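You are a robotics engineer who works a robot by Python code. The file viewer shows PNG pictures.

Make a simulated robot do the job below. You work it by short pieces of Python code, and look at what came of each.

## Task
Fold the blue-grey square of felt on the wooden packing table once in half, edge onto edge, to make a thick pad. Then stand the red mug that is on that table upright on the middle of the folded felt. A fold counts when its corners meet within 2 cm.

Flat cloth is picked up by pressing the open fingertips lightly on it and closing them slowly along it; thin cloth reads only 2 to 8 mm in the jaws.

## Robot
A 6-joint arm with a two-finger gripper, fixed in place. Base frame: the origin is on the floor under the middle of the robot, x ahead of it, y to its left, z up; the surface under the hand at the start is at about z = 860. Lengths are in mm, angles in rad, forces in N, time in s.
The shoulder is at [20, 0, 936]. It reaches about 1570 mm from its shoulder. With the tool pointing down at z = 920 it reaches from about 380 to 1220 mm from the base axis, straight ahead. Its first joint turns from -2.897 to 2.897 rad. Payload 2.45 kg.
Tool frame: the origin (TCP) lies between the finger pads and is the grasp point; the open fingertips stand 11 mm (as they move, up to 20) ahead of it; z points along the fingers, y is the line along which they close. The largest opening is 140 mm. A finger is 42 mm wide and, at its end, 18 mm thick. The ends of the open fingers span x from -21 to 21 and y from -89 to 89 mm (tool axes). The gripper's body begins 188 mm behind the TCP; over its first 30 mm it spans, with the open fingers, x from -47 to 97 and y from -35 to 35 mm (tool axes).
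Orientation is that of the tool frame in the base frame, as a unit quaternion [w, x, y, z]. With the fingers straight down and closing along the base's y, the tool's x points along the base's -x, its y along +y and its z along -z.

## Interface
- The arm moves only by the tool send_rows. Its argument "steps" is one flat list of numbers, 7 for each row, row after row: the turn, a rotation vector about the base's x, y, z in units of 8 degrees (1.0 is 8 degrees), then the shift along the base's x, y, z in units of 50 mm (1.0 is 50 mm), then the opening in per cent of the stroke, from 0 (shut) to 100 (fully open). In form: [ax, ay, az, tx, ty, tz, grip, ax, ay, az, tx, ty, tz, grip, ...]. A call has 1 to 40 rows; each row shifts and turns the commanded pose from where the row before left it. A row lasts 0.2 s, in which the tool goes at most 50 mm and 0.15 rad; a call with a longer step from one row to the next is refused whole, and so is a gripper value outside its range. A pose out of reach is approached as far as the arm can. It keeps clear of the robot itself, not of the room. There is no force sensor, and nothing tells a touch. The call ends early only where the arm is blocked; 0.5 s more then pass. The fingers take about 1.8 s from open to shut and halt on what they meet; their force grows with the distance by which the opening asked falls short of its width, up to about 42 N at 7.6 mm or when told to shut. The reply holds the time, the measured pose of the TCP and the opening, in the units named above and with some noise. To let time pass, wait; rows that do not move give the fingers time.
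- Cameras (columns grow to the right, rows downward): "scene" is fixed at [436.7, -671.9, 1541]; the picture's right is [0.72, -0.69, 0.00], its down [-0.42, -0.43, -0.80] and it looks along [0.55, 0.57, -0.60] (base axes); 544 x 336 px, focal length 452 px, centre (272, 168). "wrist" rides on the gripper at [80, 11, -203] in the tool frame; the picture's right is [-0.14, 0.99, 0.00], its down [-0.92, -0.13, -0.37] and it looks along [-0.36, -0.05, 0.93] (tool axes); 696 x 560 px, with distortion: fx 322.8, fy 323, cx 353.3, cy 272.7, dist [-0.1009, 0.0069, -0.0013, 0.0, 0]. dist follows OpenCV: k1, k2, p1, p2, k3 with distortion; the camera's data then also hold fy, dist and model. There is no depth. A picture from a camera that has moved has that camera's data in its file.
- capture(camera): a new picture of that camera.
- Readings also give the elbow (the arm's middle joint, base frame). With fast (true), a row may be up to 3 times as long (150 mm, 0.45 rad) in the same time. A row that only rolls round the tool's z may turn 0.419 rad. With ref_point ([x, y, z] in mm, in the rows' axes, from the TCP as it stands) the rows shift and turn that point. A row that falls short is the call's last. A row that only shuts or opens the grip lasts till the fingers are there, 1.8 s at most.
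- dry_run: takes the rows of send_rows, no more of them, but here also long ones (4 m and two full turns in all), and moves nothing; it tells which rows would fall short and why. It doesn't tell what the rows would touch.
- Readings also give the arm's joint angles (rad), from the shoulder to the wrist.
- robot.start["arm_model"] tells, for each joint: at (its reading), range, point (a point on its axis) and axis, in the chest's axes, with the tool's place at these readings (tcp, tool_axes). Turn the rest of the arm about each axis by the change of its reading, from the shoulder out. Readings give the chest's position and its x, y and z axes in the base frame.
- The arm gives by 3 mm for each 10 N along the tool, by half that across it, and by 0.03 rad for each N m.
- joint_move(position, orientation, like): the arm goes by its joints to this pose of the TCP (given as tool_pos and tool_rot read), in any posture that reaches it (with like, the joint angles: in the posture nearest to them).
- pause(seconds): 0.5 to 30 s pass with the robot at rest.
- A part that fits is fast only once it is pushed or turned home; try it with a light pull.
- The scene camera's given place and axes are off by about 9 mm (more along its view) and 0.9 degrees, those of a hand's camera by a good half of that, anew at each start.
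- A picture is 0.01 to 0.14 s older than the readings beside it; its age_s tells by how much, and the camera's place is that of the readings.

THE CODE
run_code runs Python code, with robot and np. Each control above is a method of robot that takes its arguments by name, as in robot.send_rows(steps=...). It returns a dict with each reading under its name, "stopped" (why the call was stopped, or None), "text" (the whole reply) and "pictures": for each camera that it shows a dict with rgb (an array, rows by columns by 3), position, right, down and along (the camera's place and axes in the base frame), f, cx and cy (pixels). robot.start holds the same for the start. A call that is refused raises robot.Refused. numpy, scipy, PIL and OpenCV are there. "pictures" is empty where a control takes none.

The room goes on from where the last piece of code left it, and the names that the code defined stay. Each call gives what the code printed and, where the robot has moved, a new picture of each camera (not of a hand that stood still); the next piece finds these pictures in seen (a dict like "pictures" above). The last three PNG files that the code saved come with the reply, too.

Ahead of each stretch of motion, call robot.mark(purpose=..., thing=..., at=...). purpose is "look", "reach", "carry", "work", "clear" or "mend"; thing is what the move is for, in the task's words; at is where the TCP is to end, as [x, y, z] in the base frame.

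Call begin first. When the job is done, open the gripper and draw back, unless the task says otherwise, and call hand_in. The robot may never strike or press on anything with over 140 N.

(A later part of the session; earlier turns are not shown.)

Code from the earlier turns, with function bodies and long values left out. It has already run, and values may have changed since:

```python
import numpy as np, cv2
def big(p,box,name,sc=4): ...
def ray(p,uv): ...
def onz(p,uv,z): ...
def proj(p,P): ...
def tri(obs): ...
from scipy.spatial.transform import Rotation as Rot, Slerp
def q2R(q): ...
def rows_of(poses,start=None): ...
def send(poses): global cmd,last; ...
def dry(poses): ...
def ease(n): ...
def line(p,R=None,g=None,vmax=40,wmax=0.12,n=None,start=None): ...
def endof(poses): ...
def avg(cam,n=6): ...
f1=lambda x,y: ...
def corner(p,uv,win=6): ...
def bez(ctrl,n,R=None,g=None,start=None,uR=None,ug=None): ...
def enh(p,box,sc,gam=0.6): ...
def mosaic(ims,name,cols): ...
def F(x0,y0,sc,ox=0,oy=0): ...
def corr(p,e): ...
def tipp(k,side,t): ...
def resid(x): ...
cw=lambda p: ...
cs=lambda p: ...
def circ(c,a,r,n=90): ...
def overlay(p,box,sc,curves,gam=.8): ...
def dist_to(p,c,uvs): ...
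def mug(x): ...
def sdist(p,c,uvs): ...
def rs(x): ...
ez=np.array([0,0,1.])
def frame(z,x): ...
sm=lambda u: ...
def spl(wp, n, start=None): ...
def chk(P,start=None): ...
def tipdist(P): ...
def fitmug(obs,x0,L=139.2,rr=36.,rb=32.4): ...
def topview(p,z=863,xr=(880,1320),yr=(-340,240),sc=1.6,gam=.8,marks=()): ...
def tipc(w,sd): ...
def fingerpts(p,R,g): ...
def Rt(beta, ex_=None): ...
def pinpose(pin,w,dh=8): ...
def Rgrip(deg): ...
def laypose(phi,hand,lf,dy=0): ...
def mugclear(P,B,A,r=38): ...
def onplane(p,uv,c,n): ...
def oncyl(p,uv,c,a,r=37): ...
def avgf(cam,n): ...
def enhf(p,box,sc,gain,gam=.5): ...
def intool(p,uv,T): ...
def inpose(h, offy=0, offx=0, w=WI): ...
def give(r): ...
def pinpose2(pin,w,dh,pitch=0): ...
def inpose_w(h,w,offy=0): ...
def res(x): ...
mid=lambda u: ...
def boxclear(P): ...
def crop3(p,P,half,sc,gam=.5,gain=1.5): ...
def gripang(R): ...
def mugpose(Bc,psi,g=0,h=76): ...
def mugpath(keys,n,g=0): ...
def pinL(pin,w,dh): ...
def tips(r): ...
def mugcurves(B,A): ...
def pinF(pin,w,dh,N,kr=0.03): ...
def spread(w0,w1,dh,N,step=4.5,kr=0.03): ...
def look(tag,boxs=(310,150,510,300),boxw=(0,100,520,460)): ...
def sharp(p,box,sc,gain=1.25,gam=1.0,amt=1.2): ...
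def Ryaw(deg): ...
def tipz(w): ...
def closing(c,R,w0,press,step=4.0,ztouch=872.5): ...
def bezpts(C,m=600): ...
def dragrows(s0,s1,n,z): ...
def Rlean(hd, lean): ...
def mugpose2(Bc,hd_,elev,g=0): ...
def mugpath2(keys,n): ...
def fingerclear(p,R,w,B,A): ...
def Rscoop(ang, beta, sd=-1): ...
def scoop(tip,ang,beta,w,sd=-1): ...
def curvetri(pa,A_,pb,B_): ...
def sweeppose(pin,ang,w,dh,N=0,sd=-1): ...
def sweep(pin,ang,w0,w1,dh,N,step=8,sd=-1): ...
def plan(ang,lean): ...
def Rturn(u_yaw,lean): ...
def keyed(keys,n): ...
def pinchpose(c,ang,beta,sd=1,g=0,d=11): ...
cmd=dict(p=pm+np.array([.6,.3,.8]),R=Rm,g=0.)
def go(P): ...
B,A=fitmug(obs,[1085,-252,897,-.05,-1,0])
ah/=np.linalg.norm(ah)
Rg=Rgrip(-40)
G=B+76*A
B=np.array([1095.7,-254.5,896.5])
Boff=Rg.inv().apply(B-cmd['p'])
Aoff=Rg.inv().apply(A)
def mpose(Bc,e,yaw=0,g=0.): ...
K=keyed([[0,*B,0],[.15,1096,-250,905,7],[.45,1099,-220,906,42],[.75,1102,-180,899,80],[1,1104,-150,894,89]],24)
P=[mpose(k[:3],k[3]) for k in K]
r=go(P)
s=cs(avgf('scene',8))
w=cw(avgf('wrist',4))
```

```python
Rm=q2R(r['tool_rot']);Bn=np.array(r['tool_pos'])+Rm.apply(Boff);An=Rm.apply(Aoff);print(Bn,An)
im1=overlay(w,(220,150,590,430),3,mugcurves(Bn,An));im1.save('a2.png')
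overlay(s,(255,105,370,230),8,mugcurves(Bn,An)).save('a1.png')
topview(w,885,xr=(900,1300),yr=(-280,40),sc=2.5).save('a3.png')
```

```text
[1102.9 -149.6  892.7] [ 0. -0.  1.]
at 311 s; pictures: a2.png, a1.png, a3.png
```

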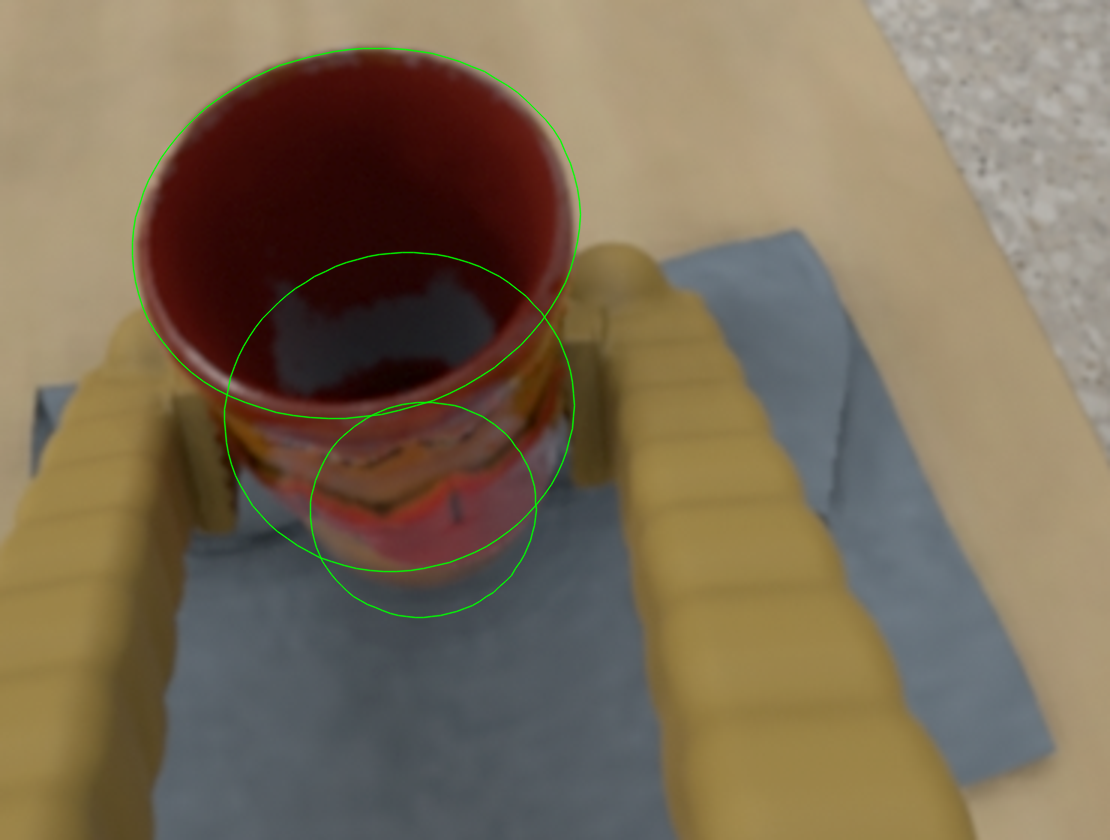

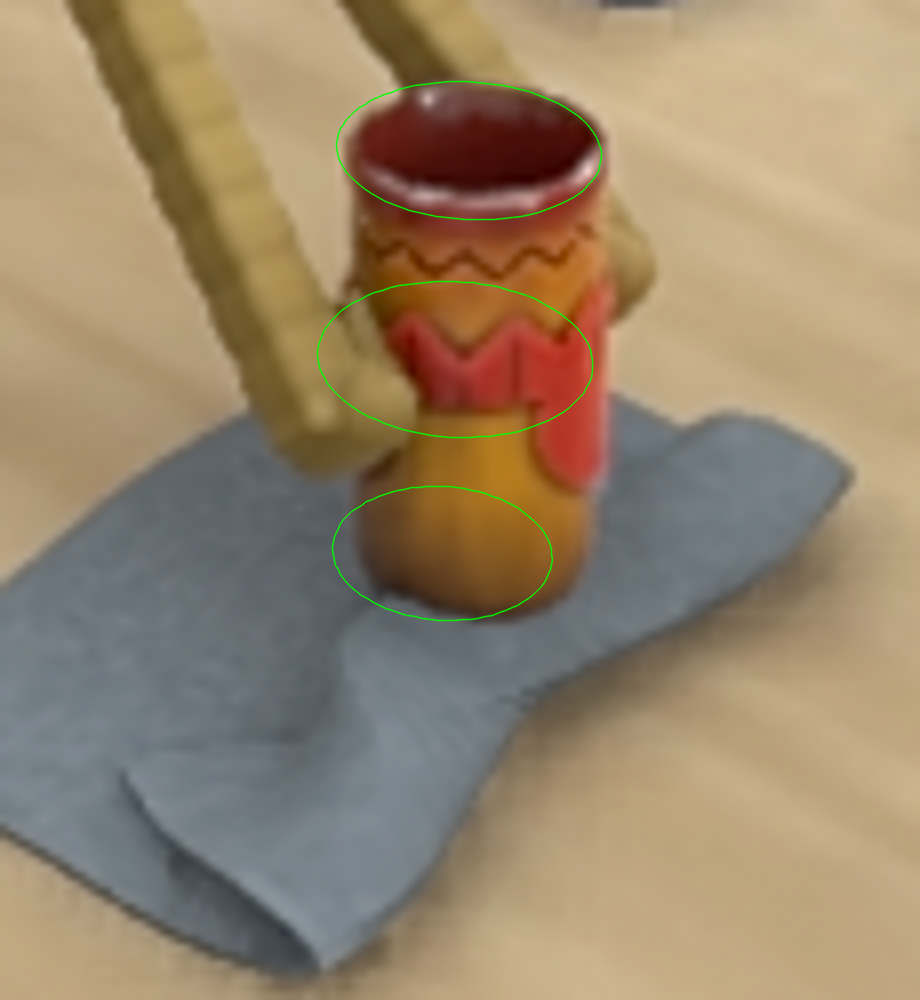

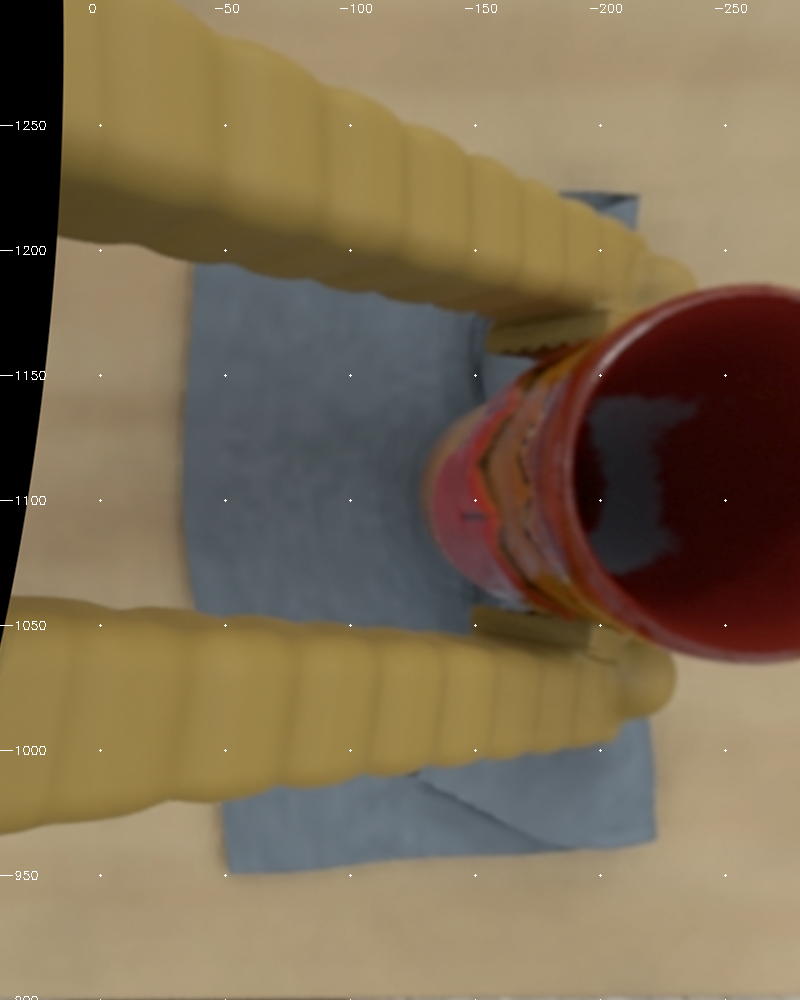

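```python
s=cs(avgf('scene',16));w=cw(avgf('wrist',8))
sharp(s,(262,105,368,230),9,1.45).save('a1.png')
sharp(w,(250,155,450,365),5,1.9,gam=.9).save('a2.png')
```

```text
at 311 s; pictures: a1.png, a2.png
```

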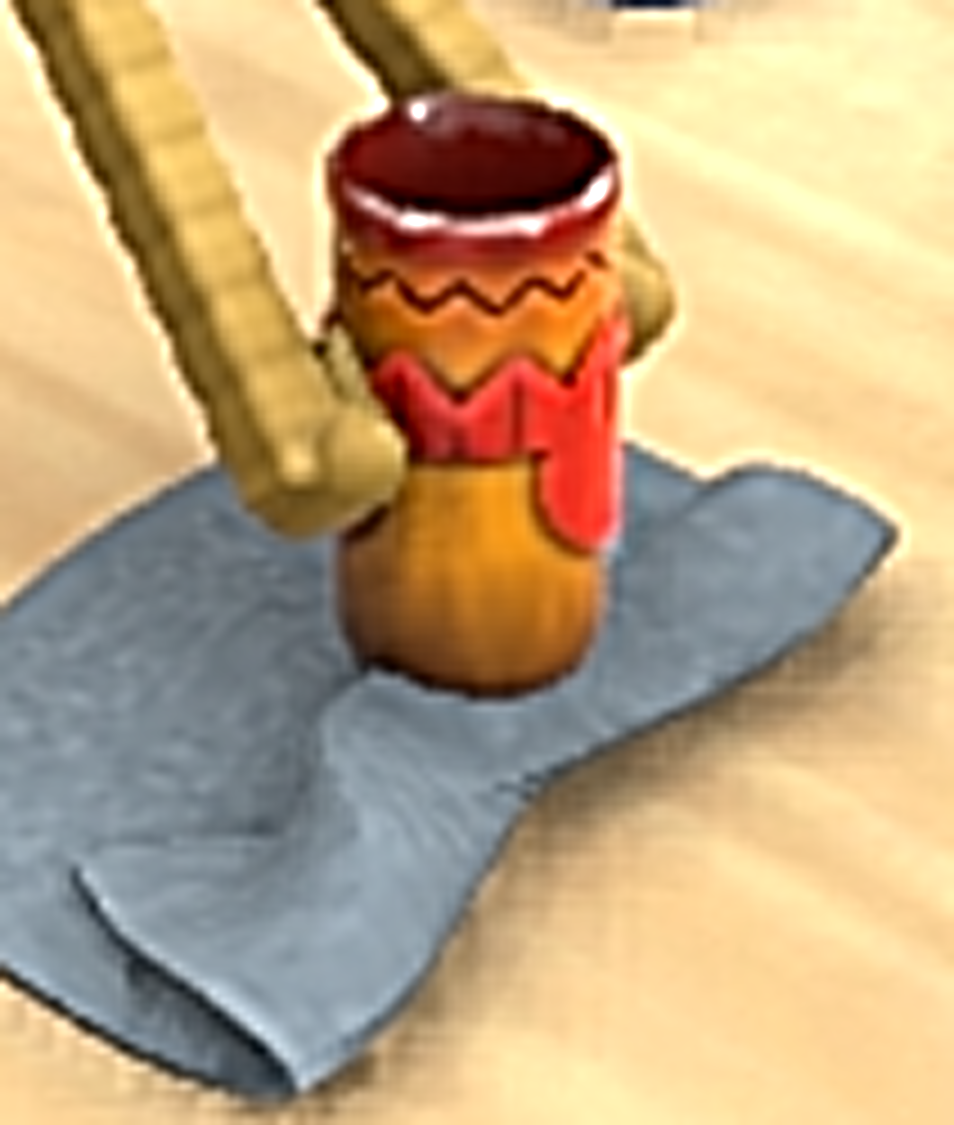

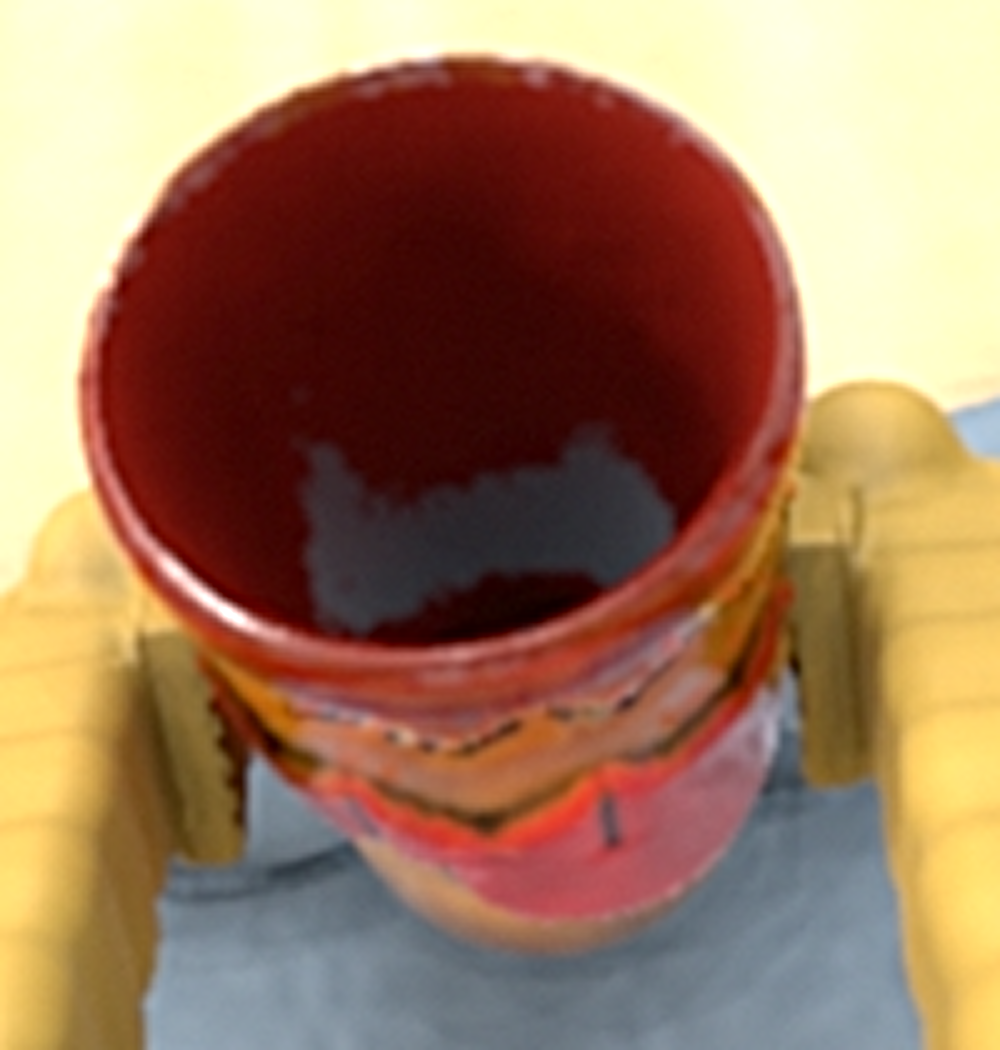

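```python
fs=F(262,105,9);fw=F(250,155,5)
obs=[(s,'rim',[fs(*q) for q in [(328,160),(370,112),(450,93),(540,101),(600,130),(620,175)]],.7),
     (w,'rim',[fw(*q) for q in [(82,380),(130,245),(250,120),(450,55),(620,90),(750,200),(805,380)]],1),
     (w,'base',[fw(*q) for q in [(450,930),(540,952),(620,942)]],.5),
     (s,'base',[fs(*q) for q in [(440,693),(490,700),(550,685),(585,655)]],.8)]
Bn,An=fitmug(obs,[1103,-160,893,0,.1,1])
mosaic([overlay(s,(262,105,368,200),7,mugcurves(Bn,An)),overlay(w,(250,155,450,365),3,mugcurves(Bn,An))],'a1.png',2)
fw3=F(220,150,3)
print('NL',tri([(s,fs(75,872)),(w,fw3(828,515))]))
print('near fold',tri([(s,fs(298,1085)),(w,fw3(800,232))]))
print('far fold',tri([(s,fs(897,533)),(w,fw3(38,388))]))
print('NR',onz(w,fw3(1054,748),866))
for z in (875,885,895): print(z,onz(w,fw(170,893),z),onz(w,fw(345,855),z),onz(w,fw(790,790),z),onz(s,fs(700,484),z),onz(s,fs(370,672),z),onz(s,fs(325,720),z),onz(s,fs(275,835),z))
```

```text
base [1103.1 -158.6  890.3] axis [0.006, 0.064, 0.998] elev 86.3 rin 31.5 [ 0.  -0.5  0.7  1.   1.   1.   0.6 -1.6 -1.5  0.3  1.4  0.1 -1.6 -0.7
 -0.2 -0.5  0.1 -1.9 -1.2 -0.7  0.1  0. ]
NL (array([ 983.8, -131.7,  869.1]), [np.float64(1.6648840881353832), np.float64(1.6648840881356495)])
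near fold (array([ 960.7, -228.2,  875.6]), [np.float64(1.7147881564301948), np.float64(1.7147881564304466)])
far fold (array([1220.1, -212.7,  891. ]), [np.float64(1.149475010983104), np.float64(1.1494750109831318)])
NR [940.7 -52.3 866. ]
875 [1175.6 -154.2  875. ] [1142.3 -155.5  875. ] [1059.9 -152.5  875. ] [1221.4 -147.6  875. ] [1092.1 -137.4  875. ] [1068.6 -142.4  875. ] [1025.4 -164.2  875. ]
885 [1172.8 -150.7  885. ] [1140.7 -152.   885. ] [1061.3 -149.1  885. ] [1209.7 -155.6  885. ] [1082.3 -145.5  885. ] [1059.2 -150.4  885. ] [1016.6 -171.9  885. ]
895 [1170.  -147.2  895. ] [1139.2 -148.5  895. ] [1062.6 -145.6  895. ] [1198.  -163.5  895. ] [1072.5 -153.6  895. ] [1049.8 -158.4  895. ] [1007.8 -179.6  895. ]
at 311 s; pictures: a1.png
```

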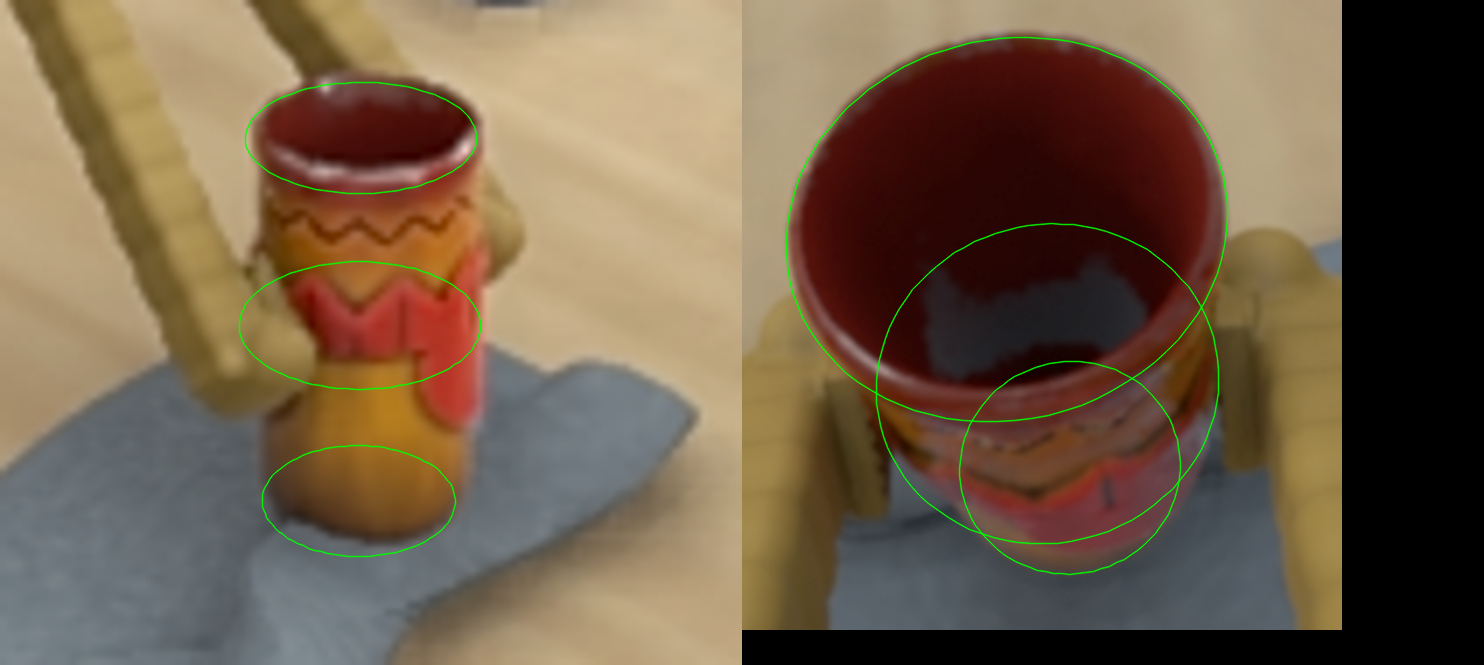

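```python
Bn=np.array([1104.,-159.5,892.]);An=np.array([.003,.078,1]);An/=np.linalg.norm(An)
Rm=q2R(r['tool_rot']);pm=np.array(r['tool_pos'])
Boff=Rm.inv().apply(Bn-pm);Aoff=Rm.inv().apply(An)
def upright(R):
    a=R.apply(Aoff);v=np.cross(a,ez);return Rot.from_rotvec(v/np.linalg.norm(v)*np.arcsin(np.linalg.norm(v)))*R
Ru=upright(cmd['R'])
tgt=np.array([1111,-100,889.])-Ru.apply(Boff)
P=line(tgt,Ru,n=10);chk(P)
robot.mark(purpose='work',thing='felt, folded over by the mug that is caught on it',at=[float(x) for x in tgt])
r=go(P)
s=cs(avgf('scene',12));w=cw(avgf('wrist',6))
sharp(s,(220,100,400,240),6).save('a1.png')
Rm=q2R(r['tool_rot']);Bn=np.array(r['tool_pos'])+Rm.apply(Boff);An=Rm.apply(Aoff);print(Bn,An)
overlay(w,(170,130,630,470),3,mugcurves(Bn,An)).save('a2.png')
topview(s,865).save('a3.png')
```

```text
rows 10 max mm 8.4 max rad 0.013
t 312.9 pos [1108.4, -97.3, 963.6] cmd [1109.9  -95.7  964.8] rot err deg [0.1 0.2 0.1] w 74.7 stopped None
[1109.3 -101.5  887.8] [ 0. -0.  1.]
at 313 s; pictures: scene, wrist, a1.png, a2.png, a3.png
```

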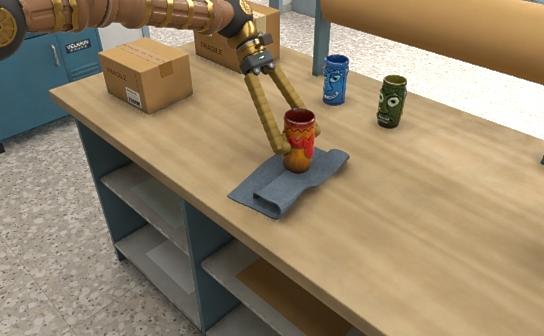

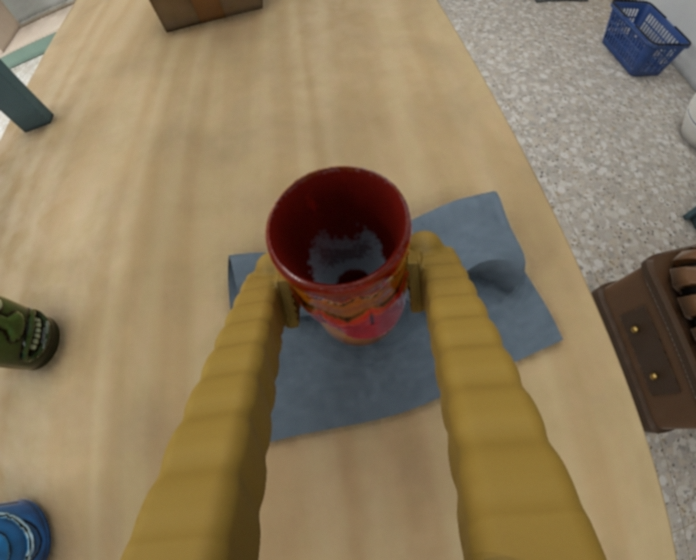

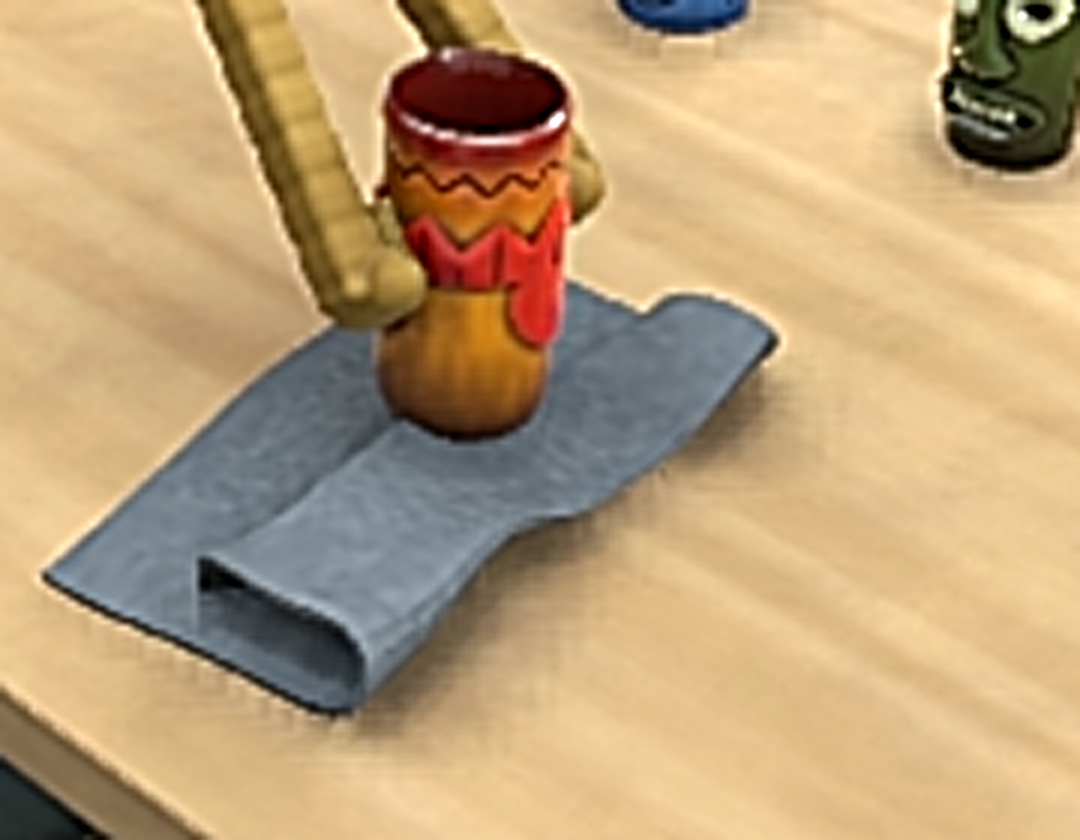

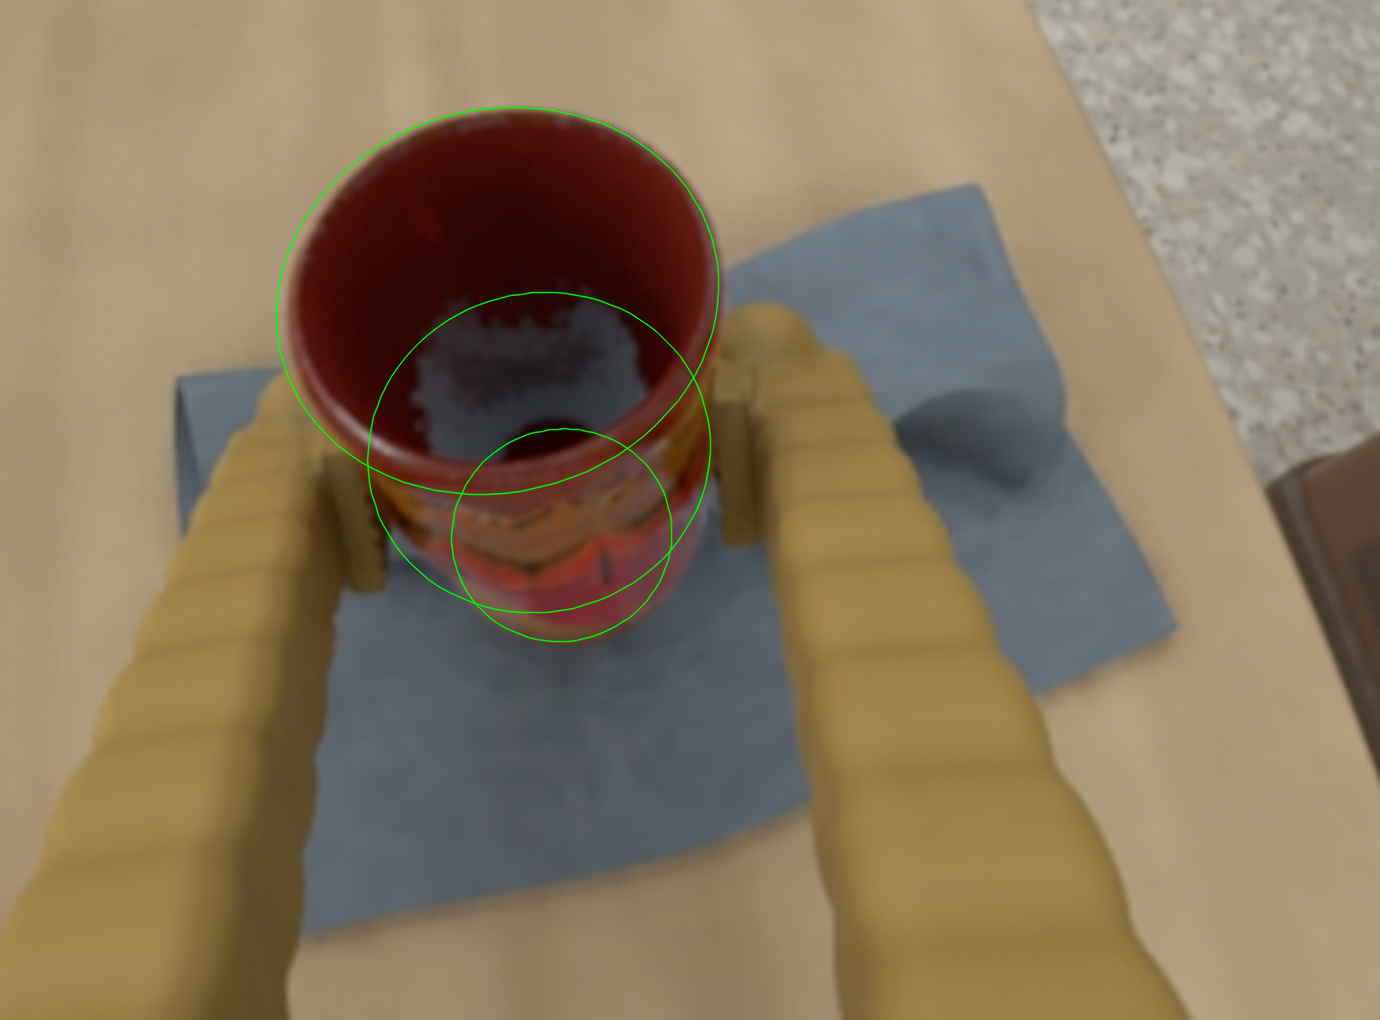

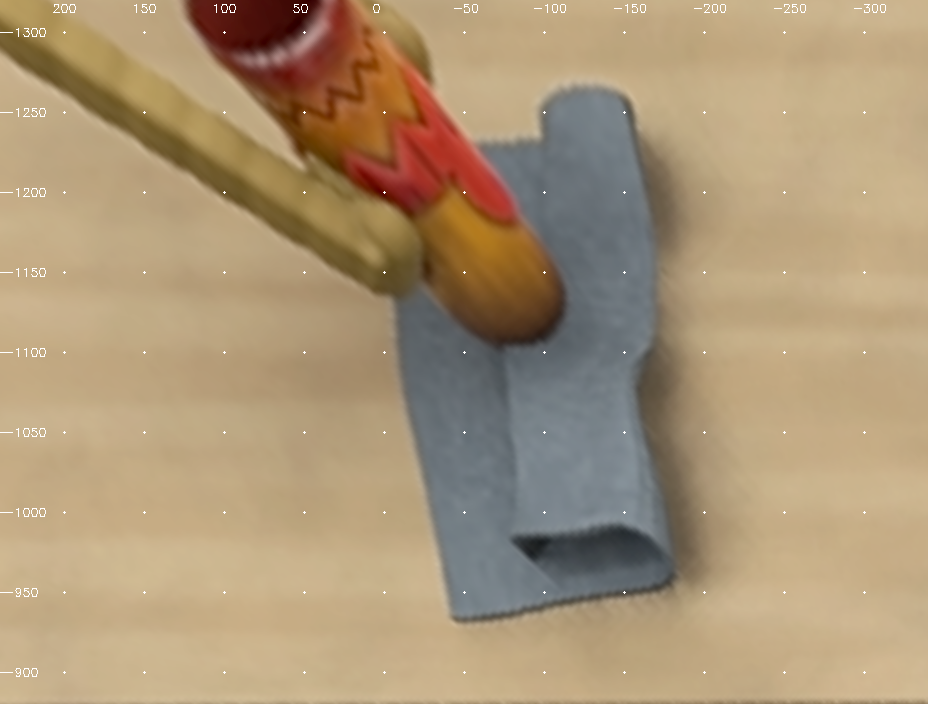

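```python
topview(w,866,xr=(900,1300),yr=(-240,60),sc=2.5).save('a3.png')
sharp(s,(222,145,362,225),8,1.4).save('a1.png')
```

```text
at 313 s; pictures: a3.png, a1.png
```

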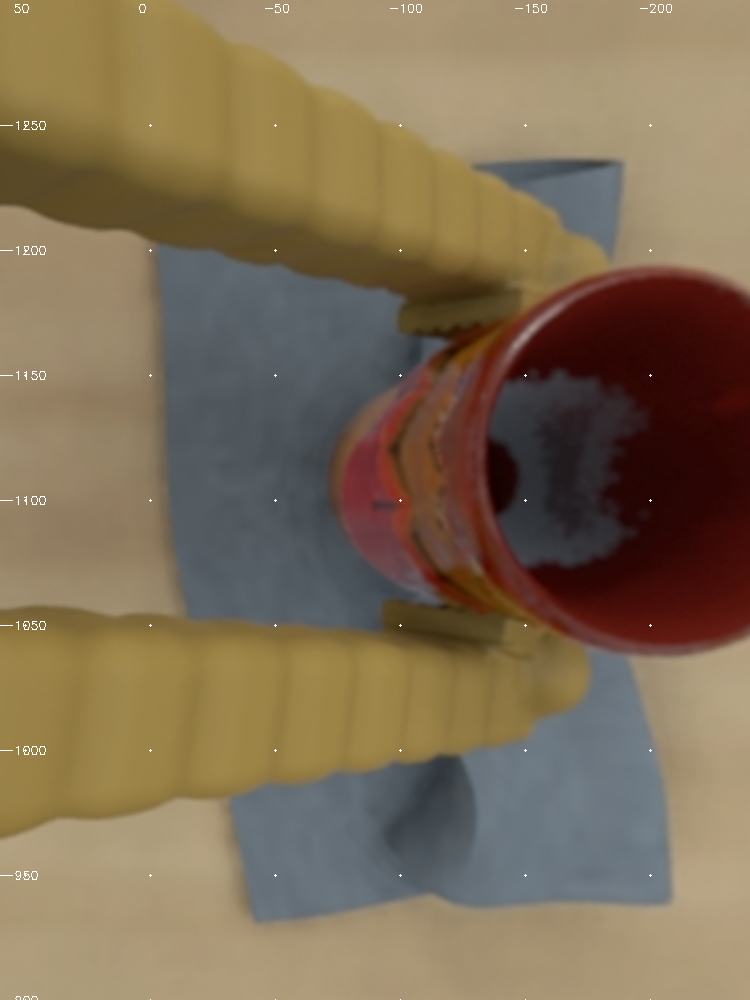

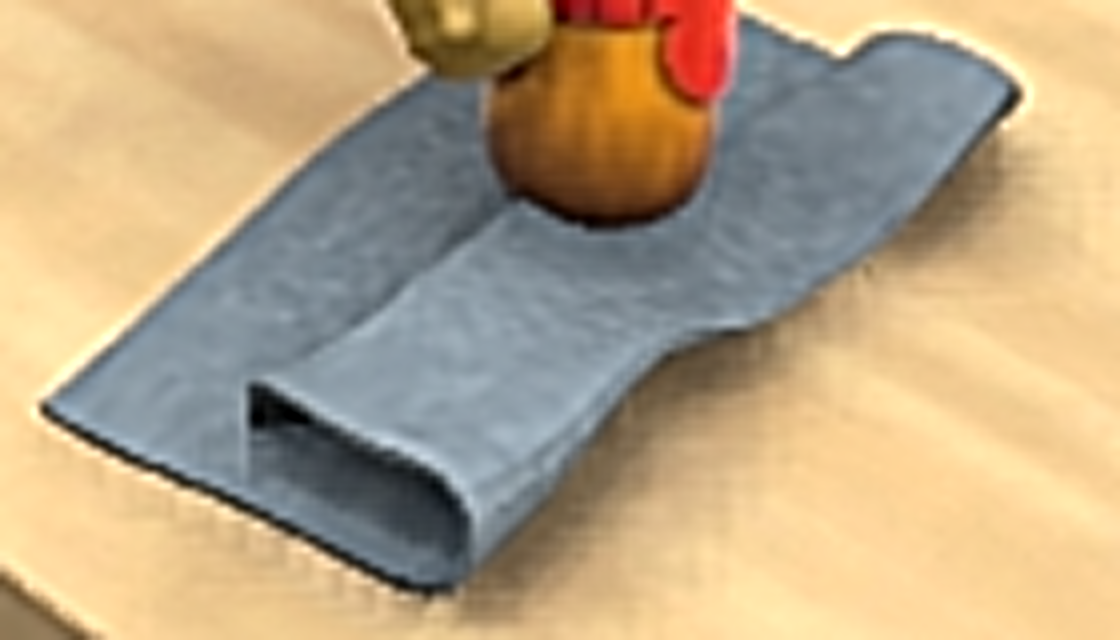

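```python
axx=np.cross(ez,ah)  # turning about it leans the top toward +ah
def mpose2(Bc,tilt=0,yaw=0,g=0.):
    R=Rot.from_rotvec([0,0,np.radians(yaw)])*Rot.from_rotvec(axx*np.radians(tilt))*Ru;return (np.array(Bc,float)-R.apply(Boff),R,g)
print(mpose2([0,0,0],-15)[1].apply(Aoff))
K=keyed([[0,1111,-100,889,0],[.55,1111,-97,918,-11],[1,1111,-82,925,-15]],9)
P=[mpose2(k[:3],k[3]) for k in K];chk(P)
robot.mark(purpose='work',thing='felt, folded over by the mug that is caught on it',at=[float(x) for x in P[-1][0]])
r=go(P)
def look(box=(220,90,400,240)):
    global s,w,Bn,An
    s=cs(avgf('scene',12));w=cw(avgf('wrist',6))
    sharp(s,box,6,1.35).save('a1.png')
    topview(w,866,xr=(880,1300),yr=(-240,80),sc=2.3).save('a2.png')
    topview(s,866,xr=(880,1300),yr=(-240,80),sc=2.3).save('a3.png')
look()
```

```text
[-0.  -0.3  1. ]
rows 9 max mm 8.6 max rad 0.052
t 315.2 pos [1107.7, -98.5, 997.7] cmd [1108.7  -97.4  999.3] rot err deg [0.2 0.  0.1] w 74.7 stopped None
at 316 s; pictures: scene, wrist, a1.png, a2.png, a3.png
```

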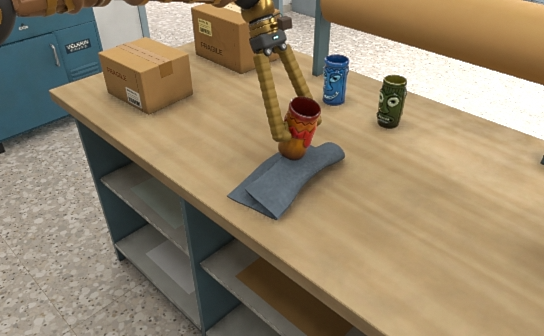

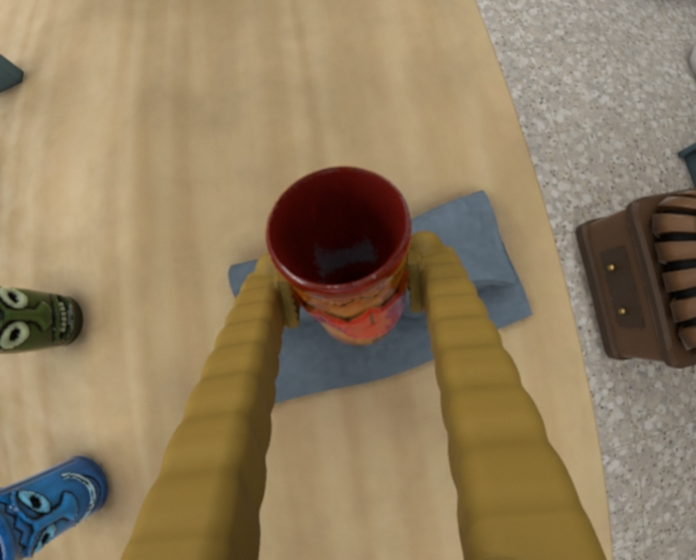

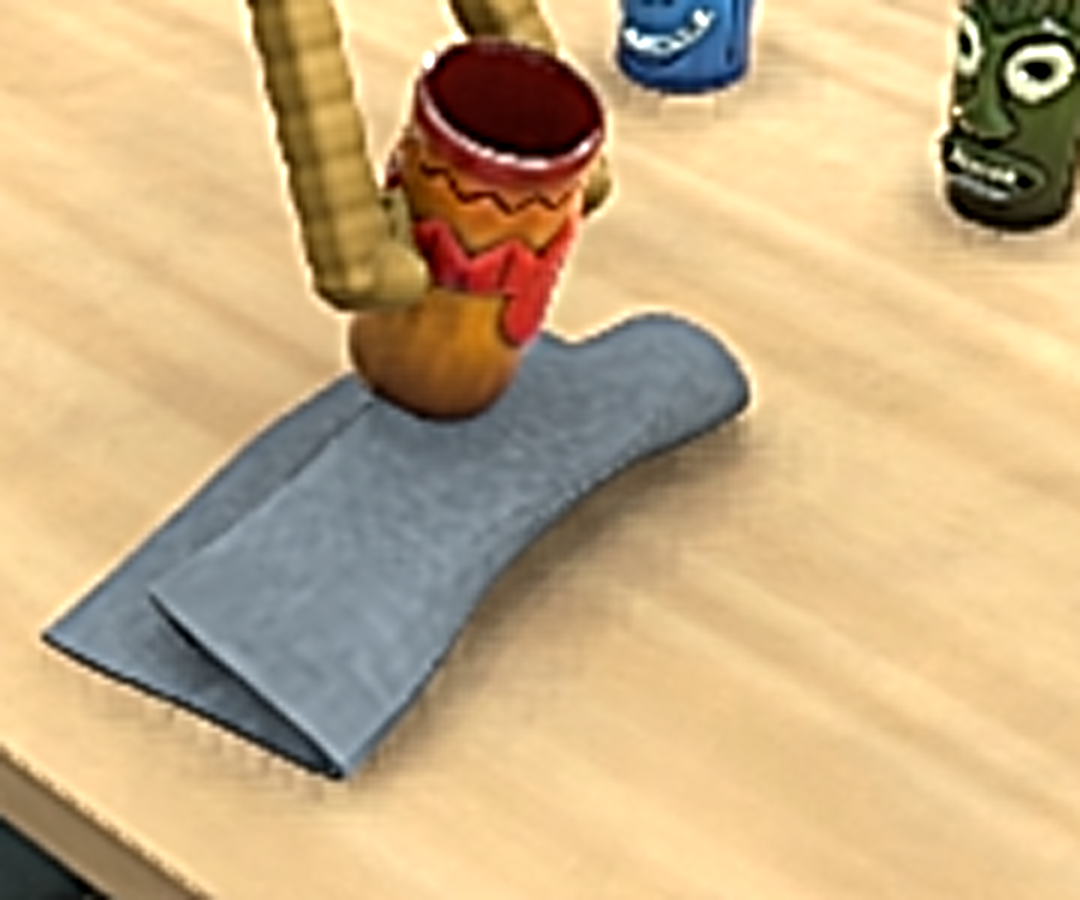

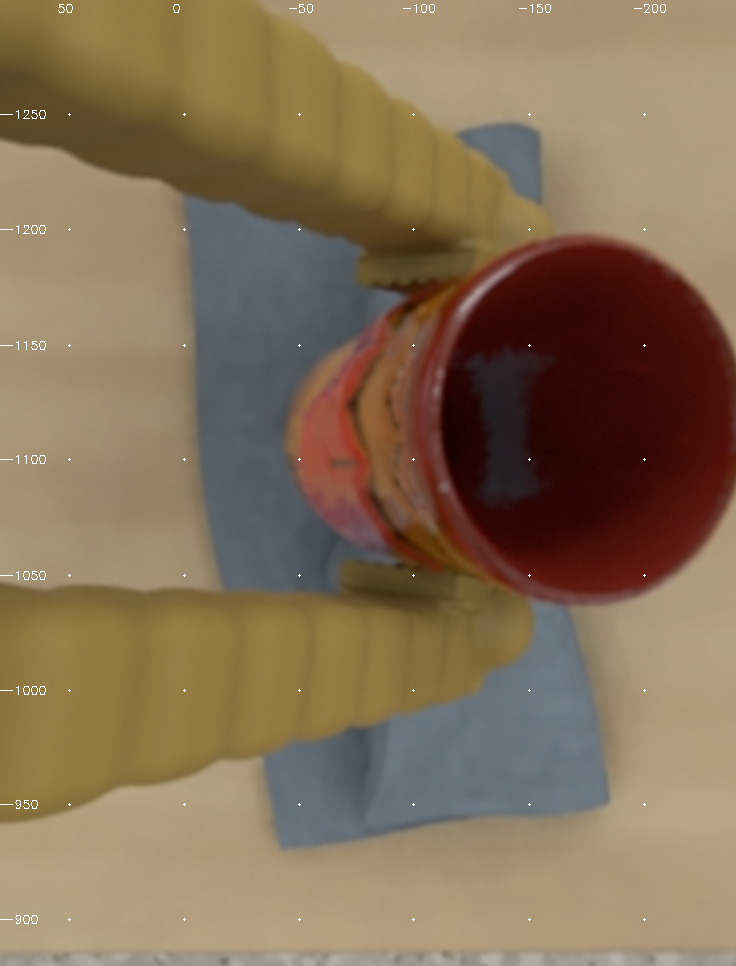

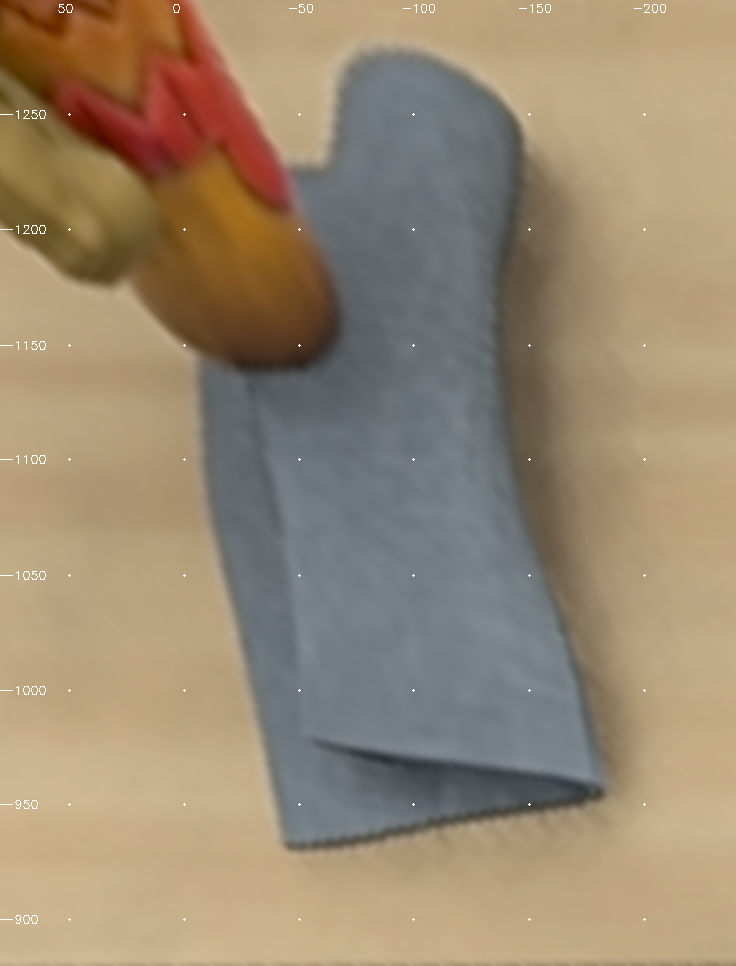

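```python
def onx(p,uv,x):
    o,d=ray(p,uv);return o+d*(x-o[0])/d[0]
fs=F(220,90,6)
for X in (1215,1225,1235):
    print(X,[onx(s,fs(*q),X).round(0)[1:].tolist() for q in [(575,345),(620,320),(660,313),(700,328),(735,362),(749,395)]])
sharp(s,(290,125,360,185),13,1.5,amt=1.6).save('a1.png')
sharp(w,(215,230,345,410),6,1.8,amt=1.6).save('a2.png')
print('NL',tri([(s,fs(150,595)),(w,proj(w,np.array([[941,-80,866.]]))[0])]))
```

```text
1215 [[-73.0, 878.0], [-97.0, 902.0], [-117.0, 915.0], [-138.0, 917.0], [-157.0, 909.0], [-166.0, 896.0]]
1225 [[-66.0, 869.0], [-89.0, 893.0], [-110.0, 907.0], [-131.0, 909.0], [-151.0, 901.0], [-159.0, 888.0]]
1235 [[-58.0, 861.0], [-82.0, 885.0], [-103.0, 899.0], [-124.0, 901.0], [-144.0, 893.0], [-153.0, 880.0]]
NL (array([954.9, -80.4, 894.4]), [np.float64(1.3226609739229118), np.float64(1.3226609739229012)])
at 316 s; pictures: a1.png, a2.png
```

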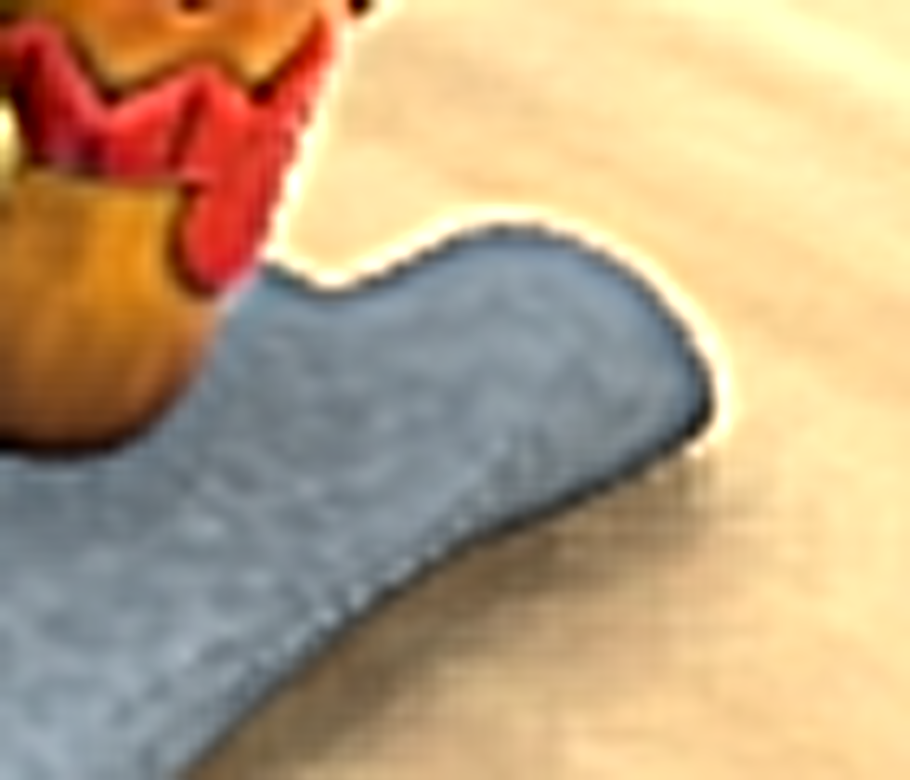

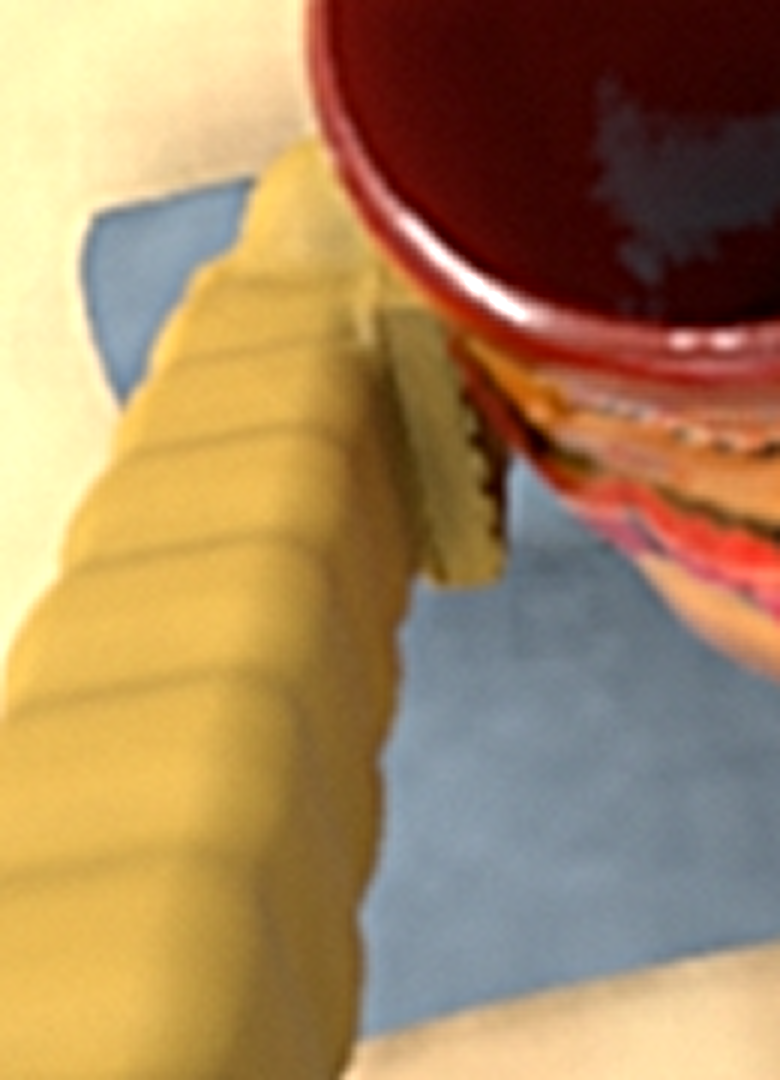

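```python
K=keyed([[0,1111,-82,925,-15,0],[.5,1109,-73,938,-21,6],[1,1106,-52,938,-22,12]],9)
P=[mpose2(k[:3],k[3],k[4]) for k in K];chk(P)
robot.mark(purpose='work',thing='felt, folded over by the mug that is caught on it',at=[float(x) for x in P[-1][0]])
r=go(P)
look((210,80,390,230))
```

```text
rows 9 max mm 6.0 max rad 0.044
t 317.7 pos [1108.0, -77.3, 1009.5] cmd [1108.3  -76.4 1009.8] rot err deg [ 0.2  0.4 -0.1] w 74.7 stopped None
at 318 s; pictures: scene, wrist, a1.png, a2.png, a3.png
```

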